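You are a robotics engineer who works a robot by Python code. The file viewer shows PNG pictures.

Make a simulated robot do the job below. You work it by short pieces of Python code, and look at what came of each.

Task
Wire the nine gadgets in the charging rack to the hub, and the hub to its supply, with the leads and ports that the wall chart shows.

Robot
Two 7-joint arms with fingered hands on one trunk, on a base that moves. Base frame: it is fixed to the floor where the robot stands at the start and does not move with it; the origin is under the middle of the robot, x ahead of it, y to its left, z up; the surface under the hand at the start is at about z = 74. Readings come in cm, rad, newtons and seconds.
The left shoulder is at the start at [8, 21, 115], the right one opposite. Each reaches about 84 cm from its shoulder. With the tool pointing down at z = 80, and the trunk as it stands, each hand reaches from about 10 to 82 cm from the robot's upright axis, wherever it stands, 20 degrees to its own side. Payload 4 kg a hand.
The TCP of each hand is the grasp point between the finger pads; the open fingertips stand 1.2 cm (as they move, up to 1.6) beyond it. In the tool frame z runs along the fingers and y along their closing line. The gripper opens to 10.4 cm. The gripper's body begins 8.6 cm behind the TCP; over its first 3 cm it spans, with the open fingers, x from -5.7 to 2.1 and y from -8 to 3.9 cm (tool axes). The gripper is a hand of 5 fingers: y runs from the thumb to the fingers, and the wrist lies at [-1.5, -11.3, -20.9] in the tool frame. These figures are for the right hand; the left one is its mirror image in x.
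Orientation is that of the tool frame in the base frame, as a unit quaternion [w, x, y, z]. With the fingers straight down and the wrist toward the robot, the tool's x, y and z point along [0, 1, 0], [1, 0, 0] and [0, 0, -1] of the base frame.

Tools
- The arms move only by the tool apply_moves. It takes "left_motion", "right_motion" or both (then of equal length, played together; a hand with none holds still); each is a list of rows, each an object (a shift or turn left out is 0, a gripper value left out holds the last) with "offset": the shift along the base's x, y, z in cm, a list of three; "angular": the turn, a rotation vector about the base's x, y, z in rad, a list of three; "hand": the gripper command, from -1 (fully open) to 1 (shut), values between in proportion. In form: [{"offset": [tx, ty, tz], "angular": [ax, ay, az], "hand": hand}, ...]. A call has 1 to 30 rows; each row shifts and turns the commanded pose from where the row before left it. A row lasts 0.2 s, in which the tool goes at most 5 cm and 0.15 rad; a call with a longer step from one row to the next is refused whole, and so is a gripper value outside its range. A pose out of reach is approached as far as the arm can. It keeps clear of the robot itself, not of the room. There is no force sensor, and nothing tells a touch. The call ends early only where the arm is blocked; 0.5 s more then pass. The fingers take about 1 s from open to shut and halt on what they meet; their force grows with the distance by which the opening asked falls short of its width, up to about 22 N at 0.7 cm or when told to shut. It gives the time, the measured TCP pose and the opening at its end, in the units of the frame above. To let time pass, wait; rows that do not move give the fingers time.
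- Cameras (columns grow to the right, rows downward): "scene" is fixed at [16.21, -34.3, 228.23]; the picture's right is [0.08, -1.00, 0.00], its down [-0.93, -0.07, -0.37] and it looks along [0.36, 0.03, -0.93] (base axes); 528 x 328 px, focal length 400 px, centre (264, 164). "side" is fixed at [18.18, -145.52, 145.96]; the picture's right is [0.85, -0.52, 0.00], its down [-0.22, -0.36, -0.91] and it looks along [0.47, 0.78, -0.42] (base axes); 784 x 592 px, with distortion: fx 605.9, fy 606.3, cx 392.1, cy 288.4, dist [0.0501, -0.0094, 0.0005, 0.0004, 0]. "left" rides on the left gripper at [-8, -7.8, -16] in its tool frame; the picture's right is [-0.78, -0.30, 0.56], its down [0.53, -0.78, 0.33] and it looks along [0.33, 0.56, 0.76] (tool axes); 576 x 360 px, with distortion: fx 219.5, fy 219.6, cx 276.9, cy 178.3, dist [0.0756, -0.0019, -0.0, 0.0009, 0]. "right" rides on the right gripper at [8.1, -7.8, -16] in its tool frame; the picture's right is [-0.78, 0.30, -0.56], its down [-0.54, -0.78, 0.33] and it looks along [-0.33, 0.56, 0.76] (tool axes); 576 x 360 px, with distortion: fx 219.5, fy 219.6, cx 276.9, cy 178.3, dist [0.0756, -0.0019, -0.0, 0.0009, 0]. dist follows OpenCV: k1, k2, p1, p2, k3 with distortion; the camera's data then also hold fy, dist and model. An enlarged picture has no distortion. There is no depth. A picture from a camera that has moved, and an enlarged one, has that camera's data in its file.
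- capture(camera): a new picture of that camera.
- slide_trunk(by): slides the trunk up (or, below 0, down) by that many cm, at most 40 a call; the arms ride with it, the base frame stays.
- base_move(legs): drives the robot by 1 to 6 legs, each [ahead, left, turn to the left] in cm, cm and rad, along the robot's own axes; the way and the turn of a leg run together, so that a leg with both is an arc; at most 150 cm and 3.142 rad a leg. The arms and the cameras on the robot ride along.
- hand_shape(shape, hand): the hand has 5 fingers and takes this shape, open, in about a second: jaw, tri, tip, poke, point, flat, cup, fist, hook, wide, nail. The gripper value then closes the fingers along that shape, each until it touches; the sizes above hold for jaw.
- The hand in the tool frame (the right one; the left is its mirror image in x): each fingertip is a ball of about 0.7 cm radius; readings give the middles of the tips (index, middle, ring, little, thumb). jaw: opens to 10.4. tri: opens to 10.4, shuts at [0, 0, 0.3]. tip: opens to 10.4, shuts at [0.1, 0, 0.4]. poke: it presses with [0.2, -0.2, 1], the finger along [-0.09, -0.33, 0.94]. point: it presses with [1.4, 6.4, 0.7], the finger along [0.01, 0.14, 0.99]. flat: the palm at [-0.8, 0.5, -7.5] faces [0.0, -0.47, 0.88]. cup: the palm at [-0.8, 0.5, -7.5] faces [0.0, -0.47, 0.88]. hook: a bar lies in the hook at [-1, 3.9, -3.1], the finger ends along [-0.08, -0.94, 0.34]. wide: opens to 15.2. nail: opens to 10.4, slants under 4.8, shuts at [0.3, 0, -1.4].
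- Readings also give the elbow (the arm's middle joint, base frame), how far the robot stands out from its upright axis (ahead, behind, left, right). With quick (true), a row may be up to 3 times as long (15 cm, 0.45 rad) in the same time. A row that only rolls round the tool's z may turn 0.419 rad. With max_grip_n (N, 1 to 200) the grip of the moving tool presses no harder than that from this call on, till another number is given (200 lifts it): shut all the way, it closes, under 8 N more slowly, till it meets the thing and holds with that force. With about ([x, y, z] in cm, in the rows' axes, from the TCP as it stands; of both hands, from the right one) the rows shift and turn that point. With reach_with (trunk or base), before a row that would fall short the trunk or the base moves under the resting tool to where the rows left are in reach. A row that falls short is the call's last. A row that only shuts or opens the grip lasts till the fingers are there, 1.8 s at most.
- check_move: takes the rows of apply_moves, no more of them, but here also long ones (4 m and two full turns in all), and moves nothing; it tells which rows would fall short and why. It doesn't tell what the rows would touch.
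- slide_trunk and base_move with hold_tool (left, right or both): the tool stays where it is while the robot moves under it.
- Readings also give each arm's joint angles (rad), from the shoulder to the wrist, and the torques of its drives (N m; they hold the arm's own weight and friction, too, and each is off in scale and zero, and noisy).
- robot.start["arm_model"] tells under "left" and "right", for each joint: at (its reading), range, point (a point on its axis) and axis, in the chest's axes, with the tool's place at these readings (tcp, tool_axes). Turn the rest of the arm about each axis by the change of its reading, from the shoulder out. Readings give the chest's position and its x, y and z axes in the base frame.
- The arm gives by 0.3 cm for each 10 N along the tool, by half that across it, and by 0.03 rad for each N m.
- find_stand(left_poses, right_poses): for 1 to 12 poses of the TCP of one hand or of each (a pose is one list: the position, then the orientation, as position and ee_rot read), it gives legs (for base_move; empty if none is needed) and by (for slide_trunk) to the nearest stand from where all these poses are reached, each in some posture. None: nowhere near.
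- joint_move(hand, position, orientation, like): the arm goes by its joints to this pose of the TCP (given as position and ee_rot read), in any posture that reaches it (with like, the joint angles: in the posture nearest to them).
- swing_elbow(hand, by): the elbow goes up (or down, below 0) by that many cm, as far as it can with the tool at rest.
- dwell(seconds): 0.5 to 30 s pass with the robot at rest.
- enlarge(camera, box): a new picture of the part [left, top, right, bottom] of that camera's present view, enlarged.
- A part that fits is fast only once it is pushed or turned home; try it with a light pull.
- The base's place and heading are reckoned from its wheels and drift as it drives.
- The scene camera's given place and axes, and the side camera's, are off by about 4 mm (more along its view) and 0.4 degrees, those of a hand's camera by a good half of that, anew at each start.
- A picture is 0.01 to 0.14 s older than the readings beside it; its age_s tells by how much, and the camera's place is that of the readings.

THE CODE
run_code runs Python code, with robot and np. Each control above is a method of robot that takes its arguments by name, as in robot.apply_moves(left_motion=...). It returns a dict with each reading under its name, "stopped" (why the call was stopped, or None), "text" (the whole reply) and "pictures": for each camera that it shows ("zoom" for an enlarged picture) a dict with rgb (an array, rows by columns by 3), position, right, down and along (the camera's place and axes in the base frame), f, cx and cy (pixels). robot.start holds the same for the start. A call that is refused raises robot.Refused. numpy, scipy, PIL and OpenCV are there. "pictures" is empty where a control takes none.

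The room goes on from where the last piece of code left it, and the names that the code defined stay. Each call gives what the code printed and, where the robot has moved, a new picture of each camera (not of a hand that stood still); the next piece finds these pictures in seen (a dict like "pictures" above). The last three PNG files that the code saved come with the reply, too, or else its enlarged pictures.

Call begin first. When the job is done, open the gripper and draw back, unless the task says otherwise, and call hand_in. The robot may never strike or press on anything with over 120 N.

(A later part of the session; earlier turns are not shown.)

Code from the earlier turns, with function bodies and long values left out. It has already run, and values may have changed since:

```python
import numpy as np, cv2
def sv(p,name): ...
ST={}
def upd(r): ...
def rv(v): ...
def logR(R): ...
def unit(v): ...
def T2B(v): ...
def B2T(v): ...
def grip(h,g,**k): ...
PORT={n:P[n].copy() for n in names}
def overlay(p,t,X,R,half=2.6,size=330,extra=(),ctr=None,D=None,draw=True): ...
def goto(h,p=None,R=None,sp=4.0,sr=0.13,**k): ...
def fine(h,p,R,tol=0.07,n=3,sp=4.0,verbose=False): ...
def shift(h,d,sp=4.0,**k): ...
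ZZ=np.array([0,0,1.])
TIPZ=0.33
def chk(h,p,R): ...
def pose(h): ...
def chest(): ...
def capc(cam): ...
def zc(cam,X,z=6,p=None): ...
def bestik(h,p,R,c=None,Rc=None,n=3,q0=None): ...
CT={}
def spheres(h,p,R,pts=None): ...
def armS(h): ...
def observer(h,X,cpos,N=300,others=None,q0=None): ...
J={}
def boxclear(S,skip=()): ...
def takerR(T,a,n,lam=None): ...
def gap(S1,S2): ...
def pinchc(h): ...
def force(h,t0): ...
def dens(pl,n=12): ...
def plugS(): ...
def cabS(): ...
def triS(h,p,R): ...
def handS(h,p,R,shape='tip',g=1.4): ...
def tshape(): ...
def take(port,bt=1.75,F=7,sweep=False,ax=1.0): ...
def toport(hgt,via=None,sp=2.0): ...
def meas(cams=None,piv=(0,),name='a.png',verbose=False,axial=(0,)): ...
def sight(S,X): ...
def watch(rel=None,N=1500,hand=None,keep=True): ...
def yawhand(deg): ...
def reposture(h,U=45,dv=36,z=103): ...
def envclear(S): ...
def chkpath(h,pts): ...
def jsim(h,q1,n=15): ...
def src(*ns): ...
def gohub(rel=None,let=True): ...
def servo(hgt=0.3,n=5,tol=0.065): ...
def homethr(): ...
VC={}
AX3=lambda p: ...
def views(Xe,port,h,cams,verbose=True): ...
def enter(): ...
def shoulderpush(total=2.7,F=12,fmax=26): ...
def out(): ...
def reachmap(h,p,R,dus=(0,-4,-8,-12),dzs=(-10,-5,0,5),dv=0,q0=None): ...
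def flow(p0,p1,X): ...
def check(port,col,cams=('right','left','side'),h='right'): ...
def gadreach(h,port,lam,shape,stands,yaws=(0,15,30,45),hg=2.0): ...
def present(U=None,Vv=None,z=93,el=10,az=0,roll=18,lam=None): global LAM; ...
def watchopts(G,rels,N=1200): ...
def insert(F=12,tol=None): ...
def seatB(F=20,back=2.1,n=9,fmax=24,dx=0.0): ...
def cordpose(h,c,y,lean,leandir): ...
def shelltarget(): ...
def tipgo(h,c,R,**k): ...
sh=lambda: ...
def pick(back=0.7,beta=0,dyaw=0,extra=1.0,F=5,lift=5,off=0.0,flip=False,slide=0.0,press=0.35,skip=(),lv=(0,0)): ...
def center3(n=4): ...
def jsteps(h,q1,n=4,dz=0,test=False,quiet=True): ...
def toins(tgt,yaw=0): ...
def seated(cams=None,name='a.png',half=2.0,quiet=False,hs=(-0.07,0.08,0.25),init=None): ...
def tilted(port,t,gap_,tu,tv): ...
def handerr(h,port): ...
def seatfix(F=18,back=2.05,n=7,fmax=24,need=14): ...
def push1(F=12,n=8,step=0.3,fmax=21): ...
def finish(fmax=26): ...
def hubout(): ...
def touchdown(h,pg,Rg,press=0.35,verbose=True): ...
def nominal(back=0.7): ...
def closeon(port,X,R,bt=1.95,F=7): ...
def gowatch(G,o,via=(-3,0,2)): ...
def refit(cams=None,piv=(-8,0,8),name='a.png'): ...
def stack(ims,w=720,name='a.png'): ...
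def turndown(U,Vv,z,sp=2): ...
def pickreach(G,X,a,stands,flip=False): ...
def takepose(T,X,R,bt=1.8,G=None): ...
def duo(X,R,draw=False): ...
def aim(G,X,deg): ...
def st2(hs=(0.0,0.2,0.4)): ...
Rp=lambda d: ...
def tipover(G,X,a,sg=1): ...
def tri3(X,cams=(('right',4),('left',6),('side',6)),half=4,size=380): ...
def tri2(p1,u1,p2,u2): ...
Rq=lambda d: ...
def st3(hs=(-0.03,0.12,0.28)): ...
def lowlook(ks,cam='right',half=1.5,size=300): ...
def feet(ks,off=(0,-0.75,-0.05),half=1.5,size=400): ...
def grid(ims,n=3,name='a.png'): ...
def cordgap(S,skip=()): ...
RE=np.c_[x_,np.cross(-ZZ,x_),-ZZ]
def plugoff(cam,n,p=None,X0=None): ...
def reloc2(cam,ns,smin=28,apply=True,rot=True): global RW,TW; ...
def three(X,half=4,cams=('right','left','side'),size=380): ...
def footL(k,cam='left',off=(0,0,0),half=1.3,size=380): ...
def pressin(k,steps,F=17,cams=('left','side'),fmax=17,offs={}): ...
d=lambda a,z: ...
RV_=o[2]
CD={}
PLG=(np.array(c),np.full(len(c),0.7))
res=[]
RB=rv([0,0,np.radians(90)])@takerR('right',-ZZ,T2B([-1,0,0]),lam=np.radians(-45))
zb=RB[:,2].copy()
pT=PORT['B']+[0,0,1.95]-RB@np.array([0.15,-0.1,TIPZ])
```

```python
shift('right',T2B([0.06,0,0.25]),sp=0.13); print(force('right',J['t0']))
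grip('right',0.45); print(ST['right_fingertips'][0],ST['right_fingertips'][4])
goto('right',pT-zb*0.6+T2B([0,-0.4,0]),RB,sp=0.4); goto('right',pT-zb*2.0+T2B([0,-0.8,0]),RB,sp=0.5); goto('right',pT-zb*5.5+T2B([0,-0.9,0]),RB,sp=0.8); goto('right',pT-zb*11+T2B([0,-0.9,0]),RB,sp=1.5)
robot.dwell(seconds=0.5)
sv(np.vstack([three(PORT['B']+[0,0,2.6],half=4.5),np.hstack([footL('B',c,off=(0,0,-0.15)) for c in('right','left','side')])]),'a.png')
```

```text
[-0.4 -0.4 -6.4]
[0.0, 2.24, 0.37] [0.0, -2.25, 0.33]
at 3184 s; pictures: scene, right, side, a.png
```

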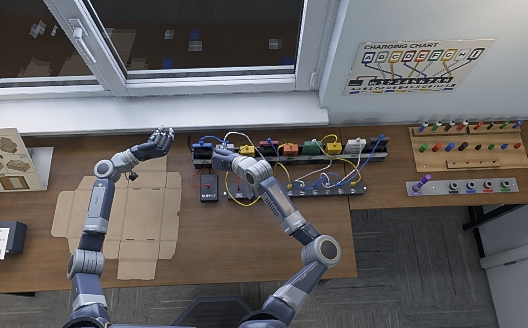

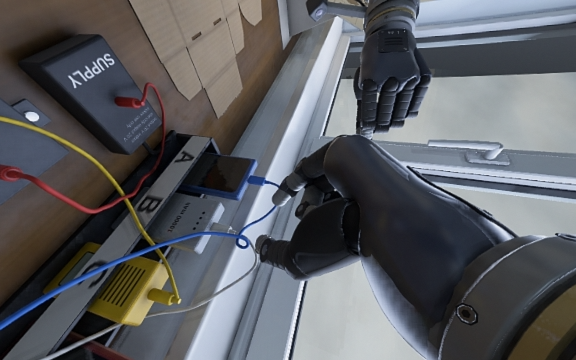

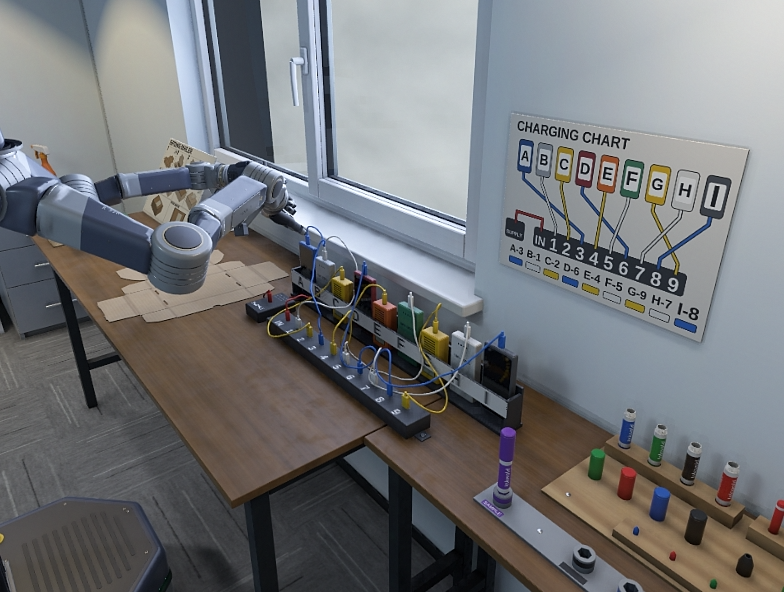

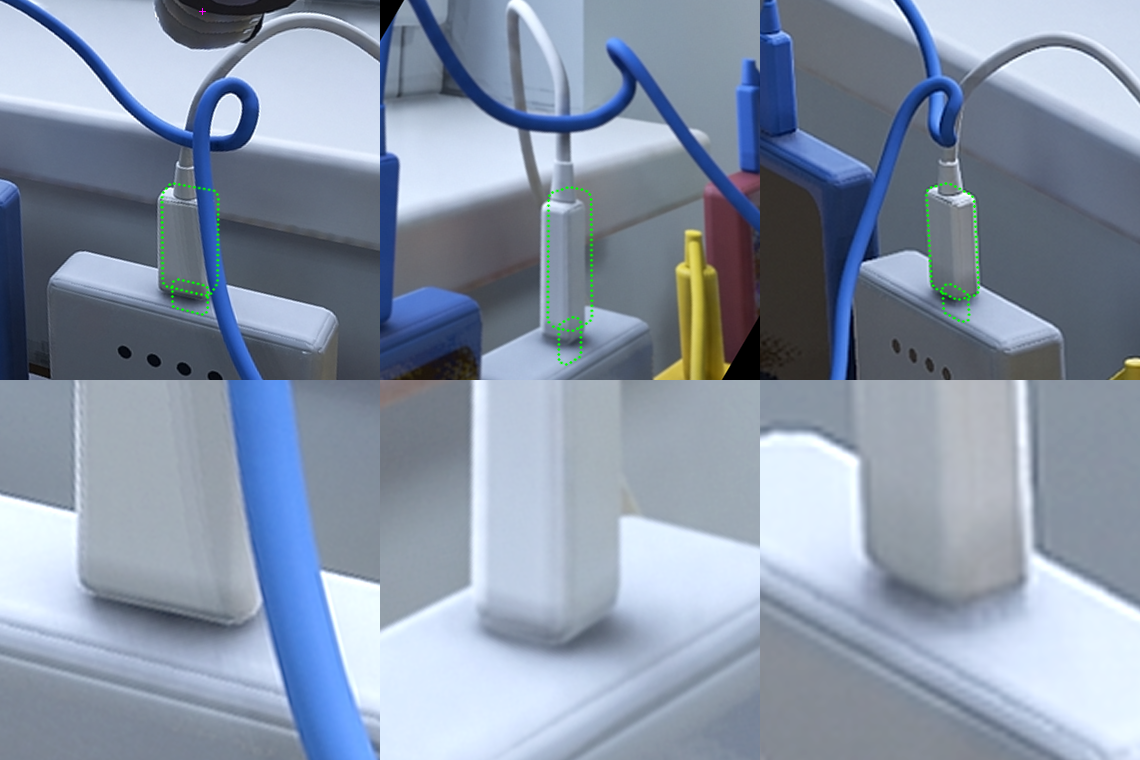

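```python
shift('left',T2B([-16,12,3]),sp=3)
shift('right',T2B([-12,0,5]),sp=3)
pv=T2B([56,-25,101.5]); c=chk('right',pv,RV_); print(c,B2T(pose('left')[0]),B2T(pose('right')[0]))
if c.startswith('every'):
    goto('right',pv,RV_); shift('right',T2B([3,0,-1]),sp=2)
    print(B2T(capc('right')['position']),B2T(ST['right_elbow']))
    off=(0,0,-0.15)
    F=feet(['A','B'],off=off,half=1.0); shift('right',T2B([0,-15,0]),sp=3); F+=feet(['B','C'],off=off,half=1.0)
    shift('right',T2B([0,-8,0]),sp=3); F+=feet(['C','D'],off=off,half=1.0)
    grid(F)
```

```text
every row is in reach [ 59.23   6.51 107.75] [ 55.23 -24.47 103.2 ]
[ 41.91 -22.51  91.81] [  9.77 -41.77  90.83]
at 3197 s; pictures: scene, right, left, side, a.png
```

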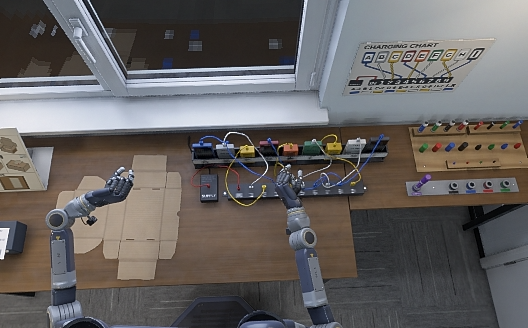

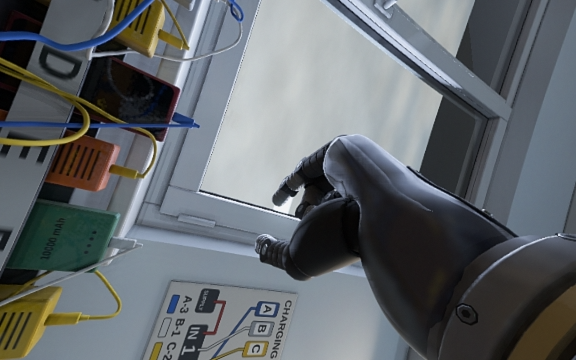

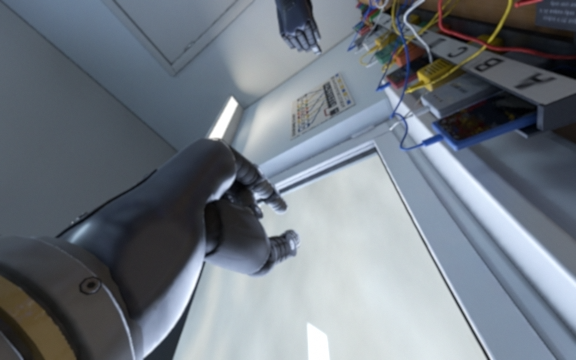

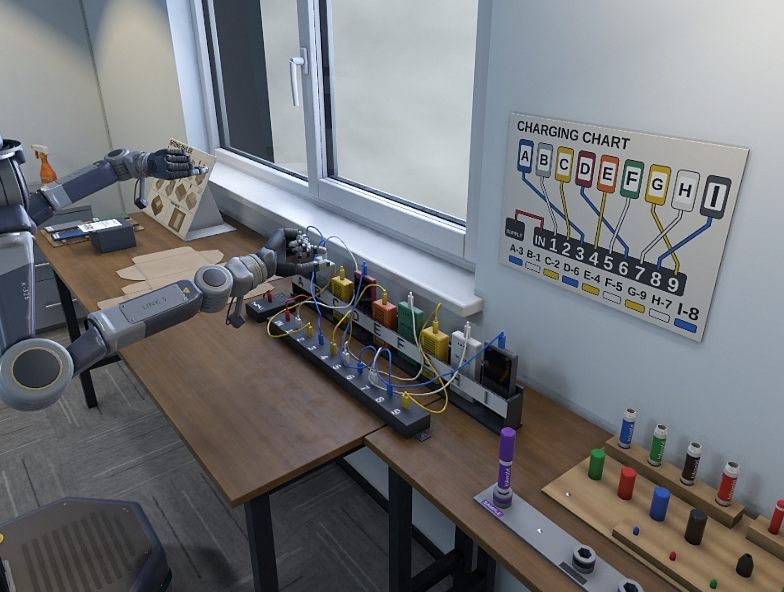

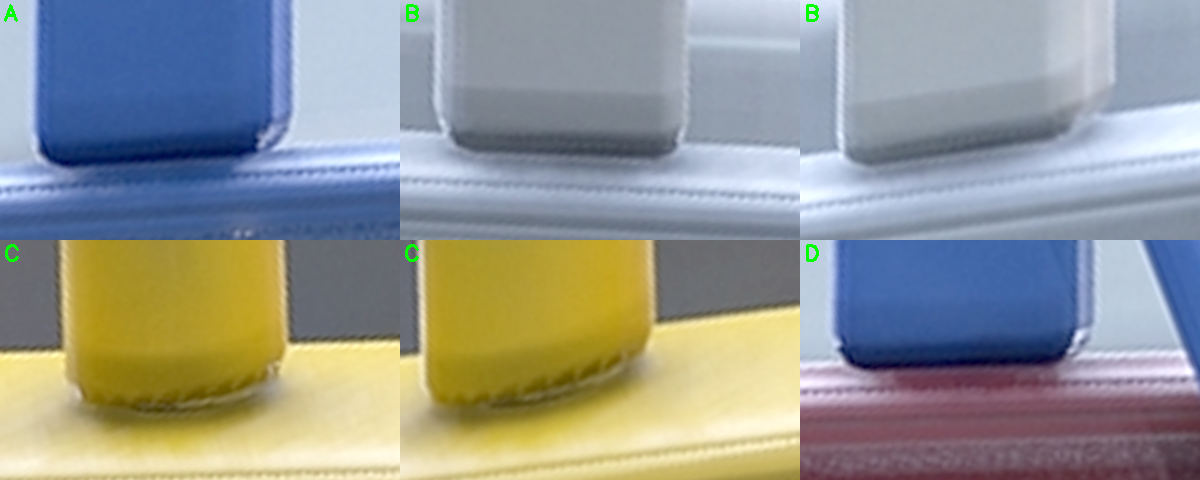

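```python
CD['wB2']=np.array([T2B(x) for x in dens([[79.4,-31.9,86.2],[76.9,-34.6,83.8],[74.6,-36.8,82.0],[71.2,-38.8,82.0],[68.3,-40.0,83.1],[66,-39.5,83.9],[63.7,-37.9,84.7],[62.4,-35.8,84.6]],0.4)])
CD['bD']=np.array([T2B(x) for x in dens([[74.9,-41.2,92.1],[73.7,-42.0,90.1],[72.4,-42.9,88.9],[70.8,-43.8,86.6],[67.8,-46.1,84.6]],0.4)])
c=[PORT[n]+[0,0,z] for n in ('A','B','D','E') for z in(0.5,1.3,2.1,2.9,3.4)]; PLG=(np.array(c),np.full(len(c),0.7))
res=[]; c_,Rc=chest()
for yw in range(-105,76,15):
    for lm in range(-60,41,10):
        R=rv([0,0,-np.radians(yw)])@takerR('right',-ZZ,T2B([-1,0,0]),lam=np.radians(lm)); p=PORT['C']+[0,0,1.85]-R@[0,0,0.33]
        S=handS('right',p,R,'tip',1.5); bc=min(boxclear(S,skip=('C',)).values()); pg=gap(S,PLG)
        if bc<0.9 or pg<1.0: continue
        cg=cordgap(S); res.append([min(cg.values()),yw,lm,{k:v for k,v in cg.items() if v<1.5},round(bc,1),round(pg,1),B2T(R[:,2]).round(2).tolist(),p,R])
res.sort(key=lambda x:-x[0])
for r_ in res[:16]: print(r_[:7],round(bestik('right',r_[7],r_[8],n=2)[0],2))
```

```text
Traceback (most recent call last):
  File "code434", line 1, in <module>
    CD['wB2']=np.array([T2B(x) for x in dens([[79.4,-31.9,86.2],[76.9,-34.6,83.8],[74.6,-36.8,82.0],[71.2,-38.8,82.0],[68.3,-40.0,83.1],[66,-39.5,83.9],[63.7,-37.9,84.7],[62.4,-35.8,84.6]],0.4)])
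                                        ~~~~^^^^^^^^^^^^^^^^^^^^^^^^^^^^^^^^^^^^^^^^^^^^^^^^^^^^^^^^^^^^^^^^^^^^^^^^^^^^^^^^^^^^^^^^^^^^^^^^^^^^^^^^^^^^^^^^^^^^^^^^^^^^^^^^^^^^^^^^^^^^^^^^^^^^^
  File "code86", line 2, in dens
    def dens(pl,n=12): pl=np.array(pl,float); return np.vstack([np.linspace(a,b,n,endpoint=False) for a,b in zip(pl[:-1],pl[1:])]+[pl[-1:]])
                                                                ~~~~~~~~~~~^^^^^^^^^^^^^^^^^^^^^^
TypeError: 'float' object cannot be interpreted as an integer
at 3197 s; pictures: none, as the robot has not moved
```

```python
CD['wB2']=np.array([T2B(x) for x in dens([[79.4,-31.9,86.2],[76.9,-34.6,83.8],[74.6,-36.8,82.0],[71.2,-38.8,82.0],[68.3,-40.0,83.1],[66,-39.5,83.9],[63.7,-37.9,84.7],[62.4,-35.8,84.6]],8)])
CD['bD']=np.array([T2B(x) for x in dens([[74.9,-41.2,92.1],[73.7,-42.0,90.1],[72.4,-42.9,88.9],[70.8,-43.8,86.6],[67.8,-46.1,84.6]],8)])
c=[PORT[n]+[0,0,z] for n in ('A','B','D','E') for z in(0.5,1.3,2.1,2.9,3.4)]; PLG=(np.array(c),np.full(len(c),0.7))
res=[]; c_,Rc=chest()
for yw in range(-105,76,15):
    for lm in range(-60,41,10):
        R=rv([0,0,-np.radians(yw)])@takerR('right',-ZZ,T2B([-1,0,0]),lam=np.radians(lm)); p=PORT['C']+[0,0,1.85]-R@[0,0,0.33]
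        S=handS('right',p,R,'tip',1.5); bc=min(boxclear(S,skip=('C',)).values()); pg=gap(S,PLG)
        if bc<0.9 or pg<1.0: continue
        cg=cordgap(S); res.append([min(cg.values()),yw,lm,{k:v for k,v in cg.items() if v<1.5},round(bc,1),round(pg,1),B2T(R[:,2]).round(2).tolist(),p,R])
res.sort(key=lambda x:-x[0])
for r_ in res[:24]: print(r_[:7],round(bestik('right',r_[7],r_[8],n=2)[0],2))
```

```text
[0.6, 0, 0, {'wB': 0.6, 'yC': 0.8}, 1.7, 2.7, [0.0, 0.0, -1.0]] 0.49
[0.6, 15, -10, {'wB': 0.7, 'yC': 0.6}, 2.2, 3.5, [-0.04, -0.17, -0.98]] 0.33
[0.6, 15, 0, {'wB': 0.7, 'yC': 0.6}, 1.5, 2.4, [0.0, 0.0, -1.0]] 0.48
[0.3, -45, -20, {'bA': 0.8, 'wB': 0.9, 'yC': 0.3}, 1.9, 2.8, [0.24, -0.24, -0.94]] 0.55
[0.3, -45, -10, {'wB': 0.7, 'yC': 0.3}, 2.2, 3.6, [0.12, -0.12, -0.98]] 0.24
[0.3, -45, 0, {'wB': 0.3, 'yC': 0.3}, 2.2, 3.9, [0.0, 0.0, -1.0]] -8.69
[0.3, -30, -20, {'bA': 1.1, 'wB': 0.3, 'yC': 0.5}, 2.1, 3.2, [0.17, -0.3, -0.94]] 0.6
[0.3, 15, -20, {'wB': 0.3, 'yC': 0.6}, 2.1, 4.4, [-0.09, -0.33, -0.94]] 0.04
[0.3, 30, -10, {'wB': 0.4, 'yC': 0.3}, 2.0, 3.6, [-0.09, -0.15, -0.98]] -6.01
[0.3, 30, 0, {'wB': 0.4, 'yC': 0.3}, 1.3, 2.7, [0.0, 0.0, -1.0]] 0.37
[0.2, -15, 10, {'wB': 0.2, 'yC': 0.7}, 1.1, 2.2, [-0.04, 0.17, -0.98]] 0.21
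[0.2, 30, -20, {'wB': 0.5, 'yC': 0.2}, 2.1, 3.8, [-0.17, -0.3, -0.94]] -15.05
[0.1, 0, -10, {'wB': 0.1, 'yC': 0.8}, 2.2, 3.7, [0.0, -0.17, -0.98]] 0.47
[-0.0, -60, -30, {'bA': 0.8, 'yC': -0.0}, 1.4, 2.2, [0.43, -0.25, -0.87]] 0.65
[0.0, -60, -20, {'bA': 1.0, 'wB': 1.3, 'yC': 0.0}, 1.7, 2.5, [0.3, -0.17, -0.94]] 0.38
[0.0, -60, -10, {'wB': 1.0, 'yC': 0.0}, 1.9, 3.0, [0.15, -0.09, -0.98]] -2.17
[0.0, -60, 0, {'wB': 0.6, 'yC': 0.0}, 2.1, 3.4, [0.0, 0.0, -1.0]] -26.83
[0.0, -60, 10, {'wB': 0.1, 'yC': 0.0}, 1.7, 3.3, [-0.15, 0.09, -0.98]] -46.29
[-0.0, -45, -30, {'bA': -0.0, 'wB': 1.4, 'yC': 0.2}, 1.5, 2.0, [0.35, -0.35, -0.87]] 0.73
[0.0, -30, -10, {'wB': 0.0, 'yC': 0.5}, 2.2, 4.1, [0.09, -0.15, -0.98]] 0.44
[-0.1, -60, -40, {'bA': 0.4, 'yC': -0.1}, 1.0, 2.0, [0.56, -0.32, -0.77]] 0.82
[-0.1, -45, 10, {'wB': -0.1, 'yC': 0.3}, 2.0, 3.1, [-0.12, 0.12, -0.98]] -38.44
[-0.1, 45, -20, {'bA': 1.2, 'wB': 0.2, 'yC': -0.1}, 2.2, 3.2, [-0.24, -0.24, -0.94]] -44.74
[-0.1, 45, -10, {'wB': 0.2, 'yC': -0.1}, 1.8, 3.8, [-0.12, -0.12, -0.98]] -15.44
at 3197 s; pictures: none, as the robot has not moved
```

```python
RC=rv([0,0,-np.radians(10)])@takerR('right',-ZZ,T2B([-1,0,0]),lam=np.radians(-2))
pT=PORT['C']+[0,0,1.95]-RC@np.array([0.05,-0.1,TIPZ]); xg,yg=RC[:,0].copy(),RC[:,1].copy(); xg[2]=0; xg=unit(xg)
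print([(t,min(cordgap(handS('right',pT+[0,0,t]-xg*min(t*0.3,0.6),RC,'tip',1.7)).values())) for t in(0,1,2,3,4,6,8,10)])
p0,R0=pose('right'); m1=T2B([52,-42,105])
c=chkpath('right',[(m1,rv(logR(RC@R0.T)*0.9)@R0),(pT+T2B([-3,-1,13]),RC),(pT,RC)]); print(c)
if c.startswith('every'):
    goto('right',m1,rv(logR(RC@R0.T)*0.9)@R0); goto('right',pT+T2B([-3,-1,13]),RC,sp=2.5); grip('right',0.62)
    print(ST['right_joint angles'],B2T(ST['right_elbow']),ST['right_fingertips'][0],ST['right_fingertips'][4])
    sv(reloc2('right',['A','B','IN'],rot=False),'a.png')
    J.update(port='C',t='B',col='yellow',h='right',cams=('right','left','side'),X=PORT['C'].copy(),R=RE.copy()); VC.clear()
    oth=armS('right')+spheres('right',pT,RC)+spheres('right',pT+[0,0,6],RC); cands=[]
    for rel in ([-32,8,7],[-30,14,7],[-34,4,8]):
        ob=observer('left',PORT['C']+[0,0,0.5],PORT['C']+T2B(rel),N=1500,others=oth,q0=ST['left_joint angles'])
        ob=[o for o in ob if o[4]>3.5]
        print(rel,len(ob),[(B2T(o[1]).round(0).tolist(),B2T(o[1]+o[2]@CT['left'][0]-PORT['C']).round(0).tolist(),round(o[4],1),round(o[5],2)) for o in ob[:3]]); cands.append(ob)
```

```text
[(0, 0.7), (1, 1.0), (2, 1.2), (3, 1.8), (4, 2.5), (6, 3.9), (8, 4.9), (10, 5.8)]
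every row is in reach
[0.258, 1.281, -0.805, 0.897, 0.475, -1.361, 0.499] [ 34.33 -47.59 110.42] [0.03, 1.57, 0.39] [-0.06, -1.69, 0.29]
   A [-0.38 -0.01  0.  ] [21.]
   B [-0.05  0.14  0.  ] [29.]
   IN [-0.27  0.39  0.  ] [31.]
reloc2 [ 0.08 -0.15  0.  ]
[-32, 8, 7] 8 [([58.0, -13.0, 98.0], [-33.0, 9.0, 11.0], np.float64(5.7), 0.95), ([57.0, -17.0, 95.0], [-35.0, 7.0, 7.0], np.float64(4.5), 0.42), ([55.0, -13.0, 95.0], [-33.0, 6.0, 10.0], np.float64(4.2), 0.38)]
[-30, 14, 7] 5 [([60.0, -12.0, 100.0], [-31.0, 12.0, 10.0], np.float64(4.2), 1.01), ([60.0, -16.0, 98.0], [-33.0, 13.0, 7.0], np.float64(4.0), 1.13), ([60.0, -12.0, 95.0], [-33.0, 16.0, 6.0], np.float64(3.7), 1.01)]
[-34, 4, 8] 10 [([60.0, -20.0, 95.0], [-32.0, 4.0, 10.0], np.float64(3.9), 0.92), ([58.0, -24.0, 95.0], [-34.0, 0.0, 10.0], np.float64(4.3), 0.84), ([57.0, -21.0, 98.0], [-34.0, 2.0, 12.0], np.float64(4.8), 0.82)]
at 3206 s; pictures: scene, right, side, a.png
```

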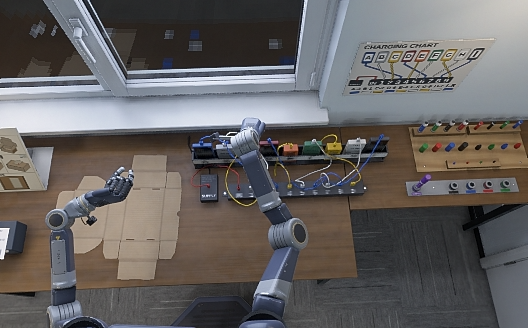

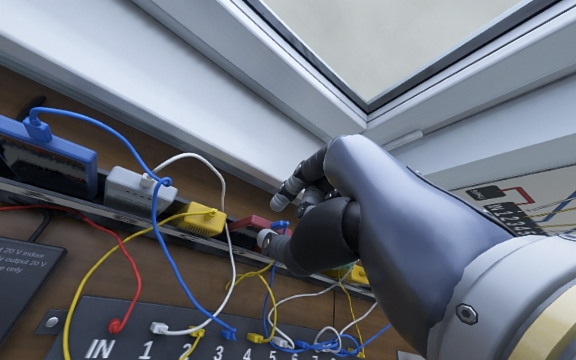

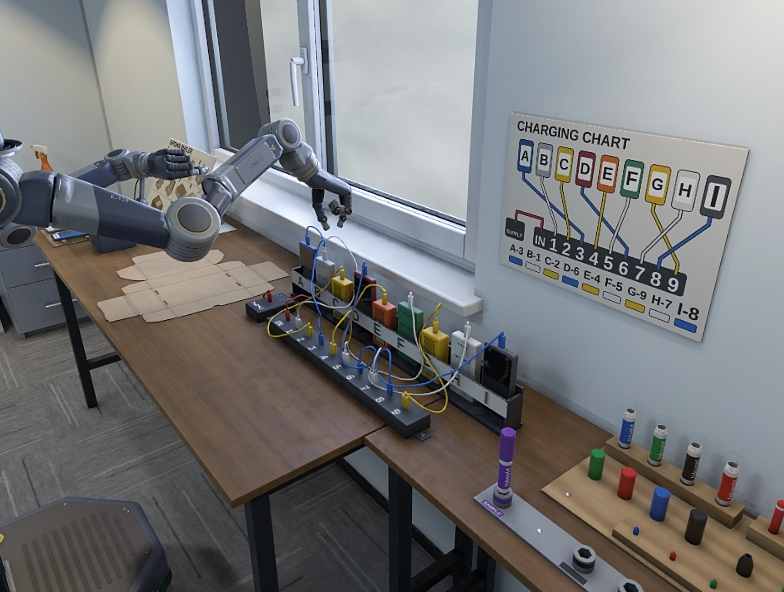

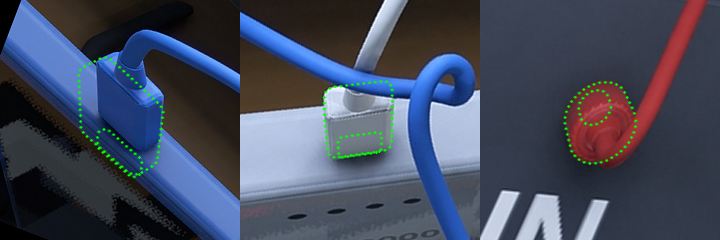

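```python
o=cands[0][0]
p0,R0=pose('left'); mn=99;me=99
for f in np.linspace(0,1,9):
    S=spheres('left',p0*(1-f)+o[1]*f+T2B([-3,3,2])*(1-abs(2*f-1)),rv(logR(o[2]@R0.T)*f)@R0); mn=min(mn,min(np.linalg.norm(a-b)-r1-r2 for a,r1 in S for b,r2 in oth)); me=min(me,envclear(S))
print(mn,me,np.linalg.norm(logR(o[2]@R0.T)))
if mn>4 and me>3: gowatch('left',o,via=(-3,3,2))
goto('right',pT-xg*0.6+[0,0,8],RC,sp=1.5); fine('right',pT-xg*0.5+[0,0,2.6],RC,sp=0.8); robot.dwell(seconds=0.5)
sv(three(PORT['C']+[0,0,2.8],half=3.6),'a.png')
```

```text
9.57996865475449 5.702332080471413 1.4051183721913167
every row is in reach
cam [-33.29   9.63  10.63] [1.538, -0.475, -1.89, 1.58, -1.929, -0.389, 1.025]
at 3216 s; pictures: scene, right, left, side, a.png
```

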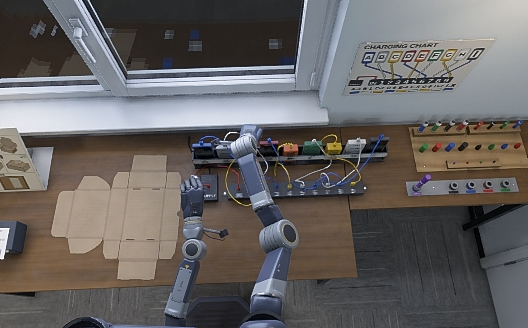

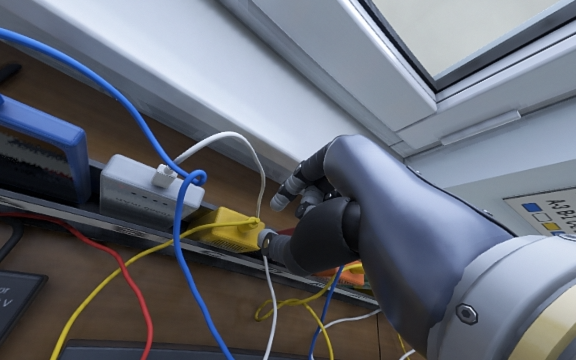

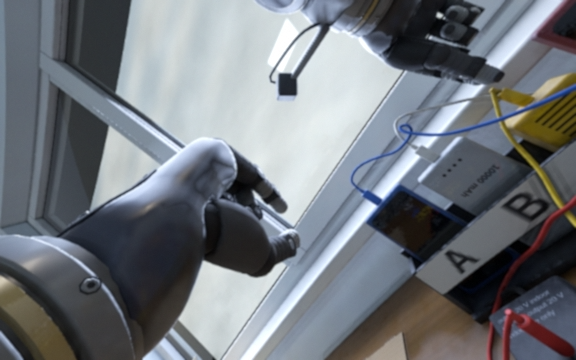

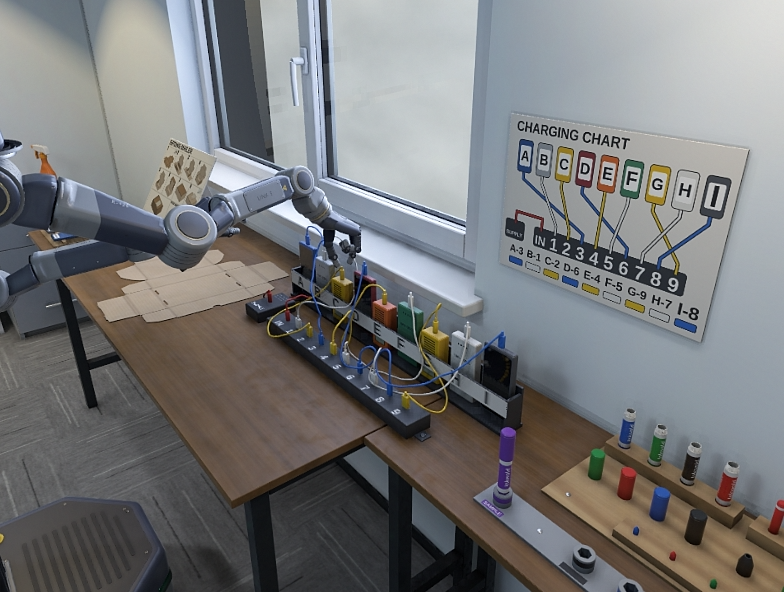

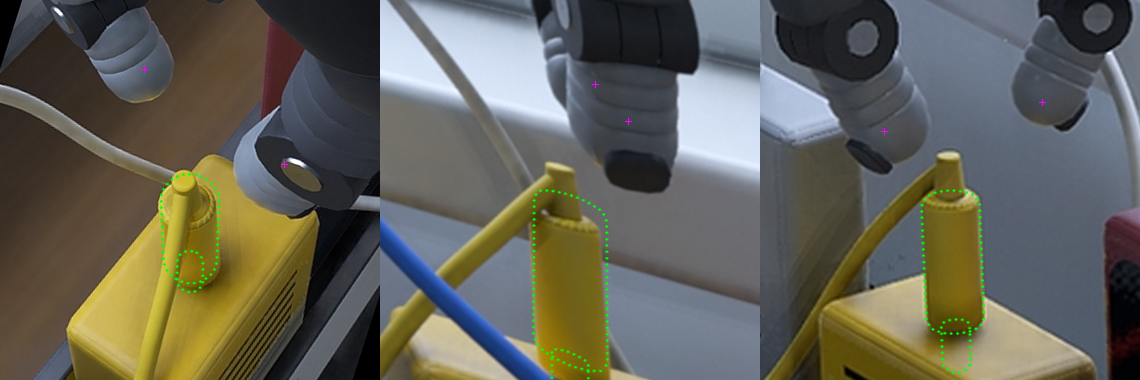

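```python
fine('right',pT-xg*0.25+[0,0,0.8],RC,sp=0.6); fine('right',pT-xg*0.05,RC,sp=0.3); upd(robot.dwell(seconds=0.5))
print(ST['right_fingertips'][0],ST['right_fingertips'][4],B2T(pinchc('right')-PORT['C']))
sv(three(PORT['C']+[0,0,1.6],half=2.5),'a.png')
```

```text
[0.03, 1.57, 0.39] [-0.06, -1.69, 0.29] [ 0.03 -0.03  1.88]
at 3222 s; pictures: scene, right, side, a.png
```

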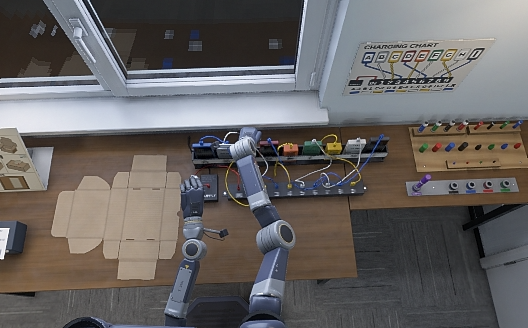

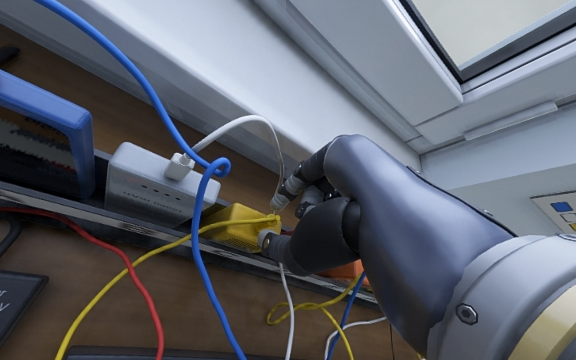

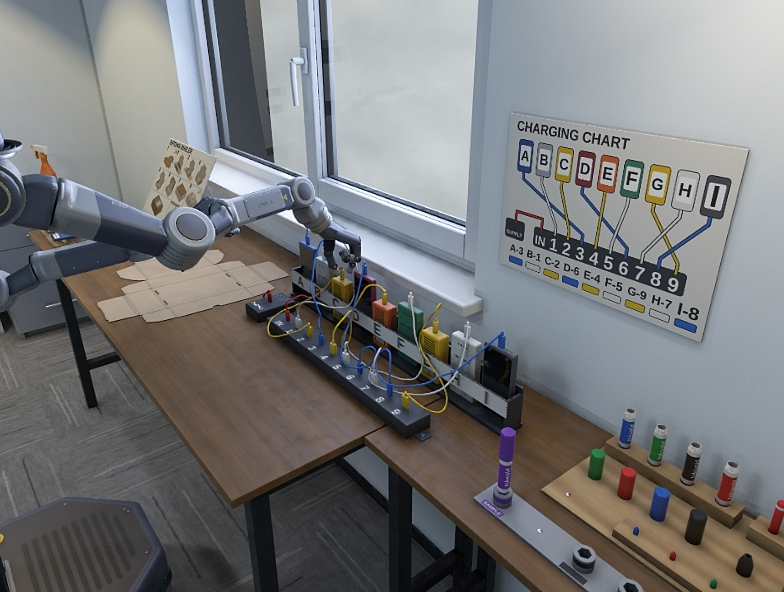

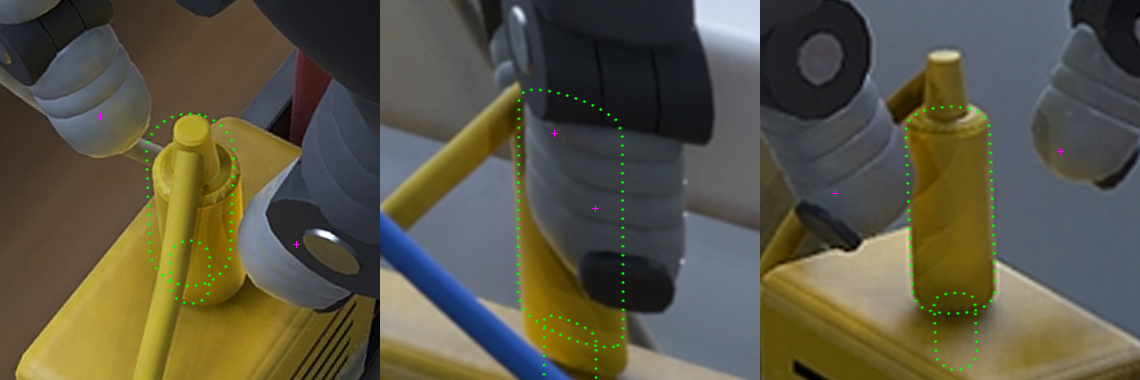

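```python
fine('right',pT+xg*0.08,RC,sp=0.2,tol=0.05); upd(robot.dwell(seconds=0.5)); print(B2T(pinchc('right')-PORT['C']))
J['t0']=np.array(ST['right_joint torques']); a0=three(PORT['C']+[0,0,1.6],half=2.5)
grip('right',1.0,max_grip_n=4); print(ST['right_fingertips'][0],ST['right_fingertips'][4],force('right',J['t0']))
sv(np.vstack([a0,three(PORT['C']+[0,0,1.6],half=2.5),np.hstack([footL('C',c,off=(0,0,-0.3) if c=='left' else (0,0,0)) for c in('right','left','side')])]),'a.png')
```

```text
[0.16 0.01 1.71]
[0.07, 0.78, 0.43] [0.0, -1.32, 0.31] [1.1 0.6 1. ]
at 3226 s; pictures: scene, right, side, a.png
```

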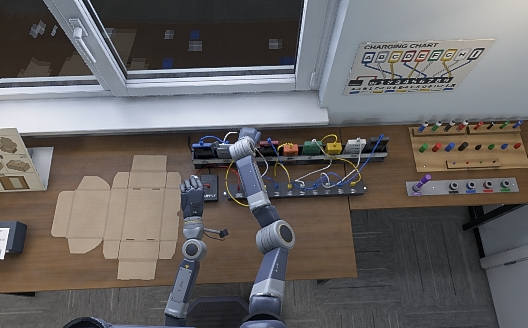

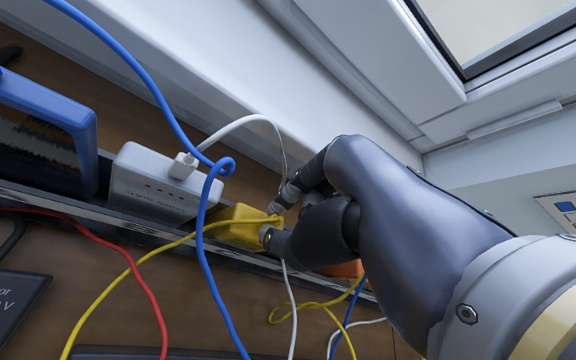

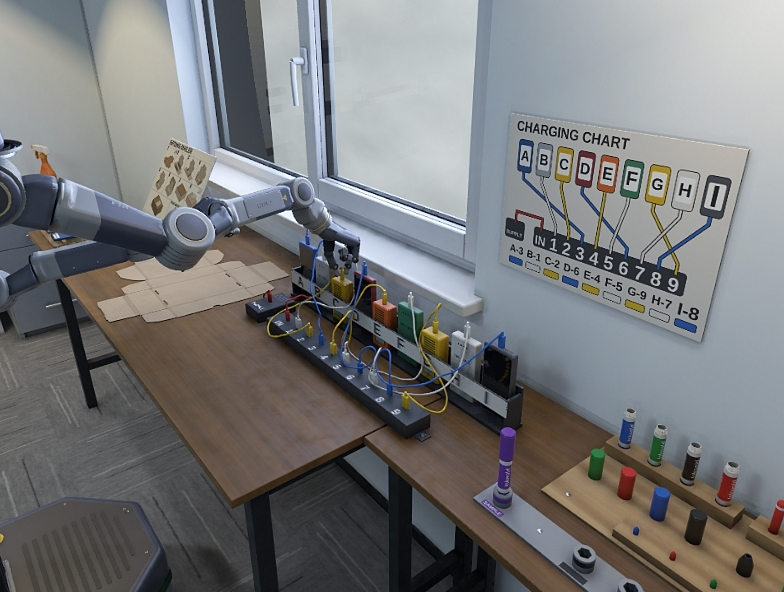

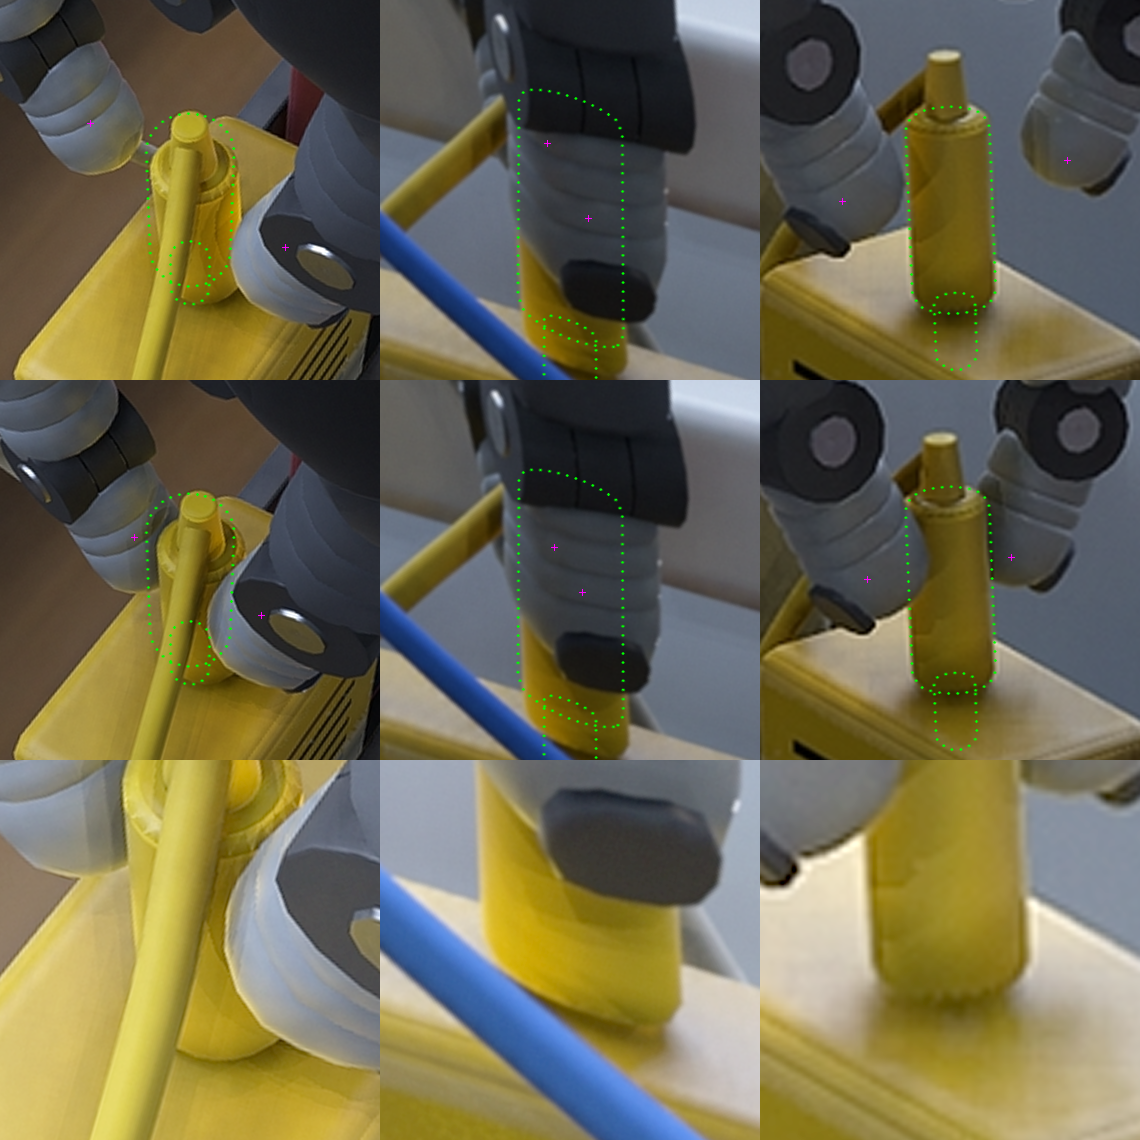

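```python
shift('right',-xg*0.06+[0,0,-0.1],sp=0.13)
def pressC(steps,F=None,fmax=11.5):
    a=pressin('C',steps,F=F,cams=('left','side'),fmax=fmax,offs={'left':(0,0,-0.3)})
    b=overlay(zc('side',PORT['C']+[0,0,1.6],6),'B',PORT['C'],RE,half=2.5,size=560,ctr=PORT['C']+[0,0,1.6])
    sv(np.hstack([a,b]),'a.png')
pressC([(0,-0.07,-0.15),(0,-0.05,-0.2),(0,0,-0.2)],F=12)
```

```text
[ 0.1 -0.2 -1.6] [0.21, 0.69, 0.34] [0.09, -1.23, 0.31] [ 0.17 -0.16  1.73]
[-0.1 -0.3 -4.8] [0.22, 0.7, 0.46] [0.02, -1.28, 0.16] [ 0.14 -0.18  1.7 ]
[-1.  -0.6 -6.5] [0.22, 0.7, 0.46] [0.02, -1.28, 0.16] [ 0.08 -0.16  1.75]
at 3230 s; pictures: scene, side, a.png
```

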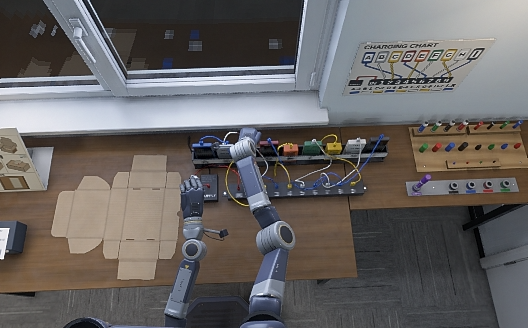

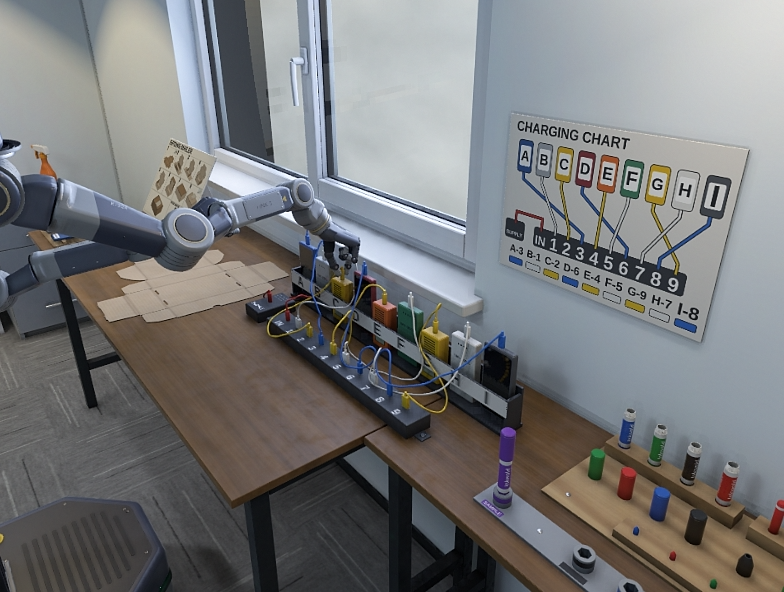

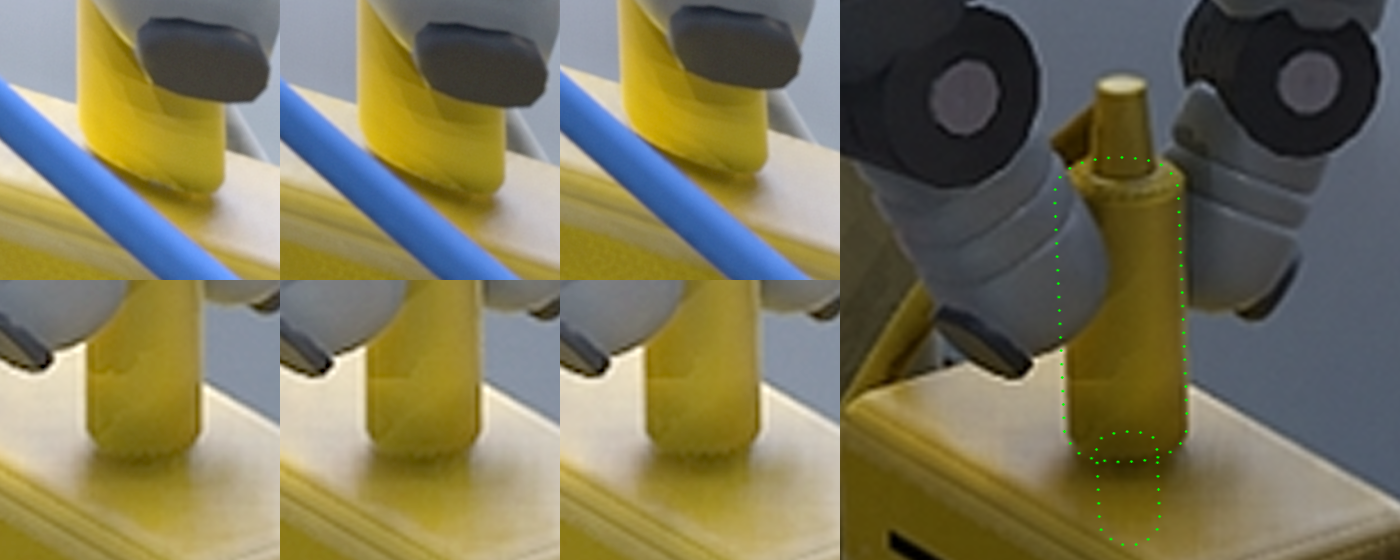

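```python
pressC([(0,0,-0.18),(0,0,-0.18),(0,0,-0.15)])
```

```text
[ 0.6 -0.5 -9.1] [0.22, 0.7, 0.46] [0.02, -1.28, 0.16] [ 0.1 -0.2  1.7]
[  1.6   0.1 -12. ] [0.22, 0.7, 0.46] [0.02, -1.28, 0.16] [ 0.05 -0.02  1.68]
at 3232 s; pictures: scene, side, a.png
```

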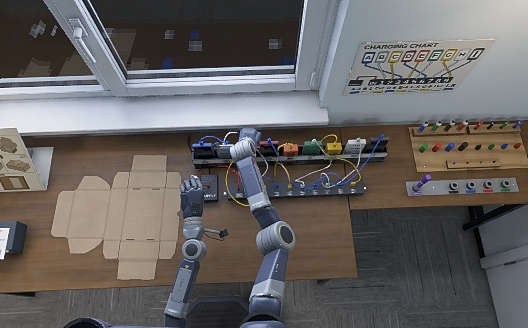

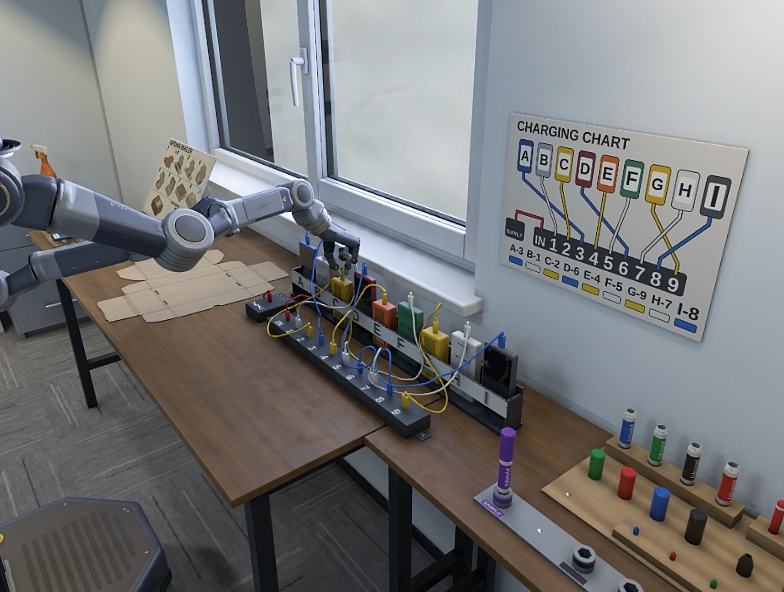

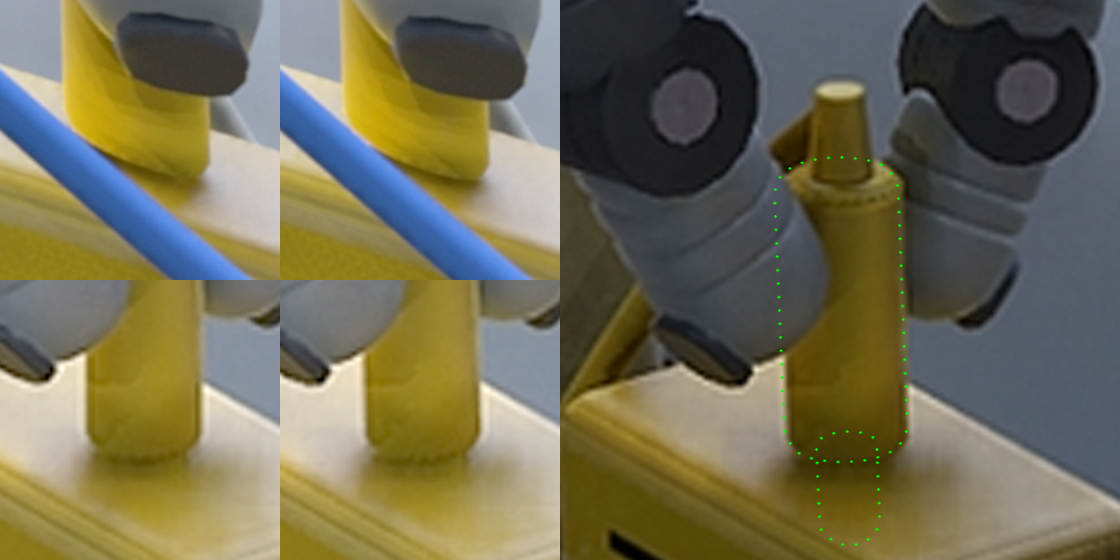

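```python
shift('right',[0,0,0.4],sp=0.13); print(force('right',J['t0']))
grip('right',0.62); print(ST['right_fingertips'][0],ST['right_fingertips'][4])
shift('right',-xg*0.25+[0,0,0.9],sp=0.4); shift('right',-xg*0.3+[0,0,2.2],sp=0.7); shift('right',[0,0,5.5],sp=1.3); shift('right',T2B([-3,-1,5]),sp=2)
shift('left',T2B([-6,16,6]),sp=3)
shift('right',T2B([-18,-6,3]),sp=3)
pv=T2B([54,-41,101.5]); c=chk('right',pv,RV_); print(c,B2T(pose('left')[0]),B2T(pose('right')[0]))
if c.startswith('every'):
    goto('right',pv,RV_); shift('right',T2B([4,0,-1]),sp=2)
    print(B2T(capc('right')['position']),B2T(ST['right_elbow']))
    off=(0,-0.15,-0.2)
    F=feet(['B','C','D','E'],off=off,half=1.1); shift('right',T2B([0,16,0]),sp=3); F+=feet(['A','B'],off=off,half=1.1)
    grid(F)
```

```text
[ 1.6 -0.7 -5.9]
[0.02, 1.71, 0.46] [0.09, -1.76, 0.39]
every row is in reach [ 51.84   2.71 104.06] [ 53.72 -39.95 104.01]
[ 40.51 -38.2   91.95] [  4.95 -53.34  95.88]
at 3250 s; pictures: scene, right, left, side, a.png
```

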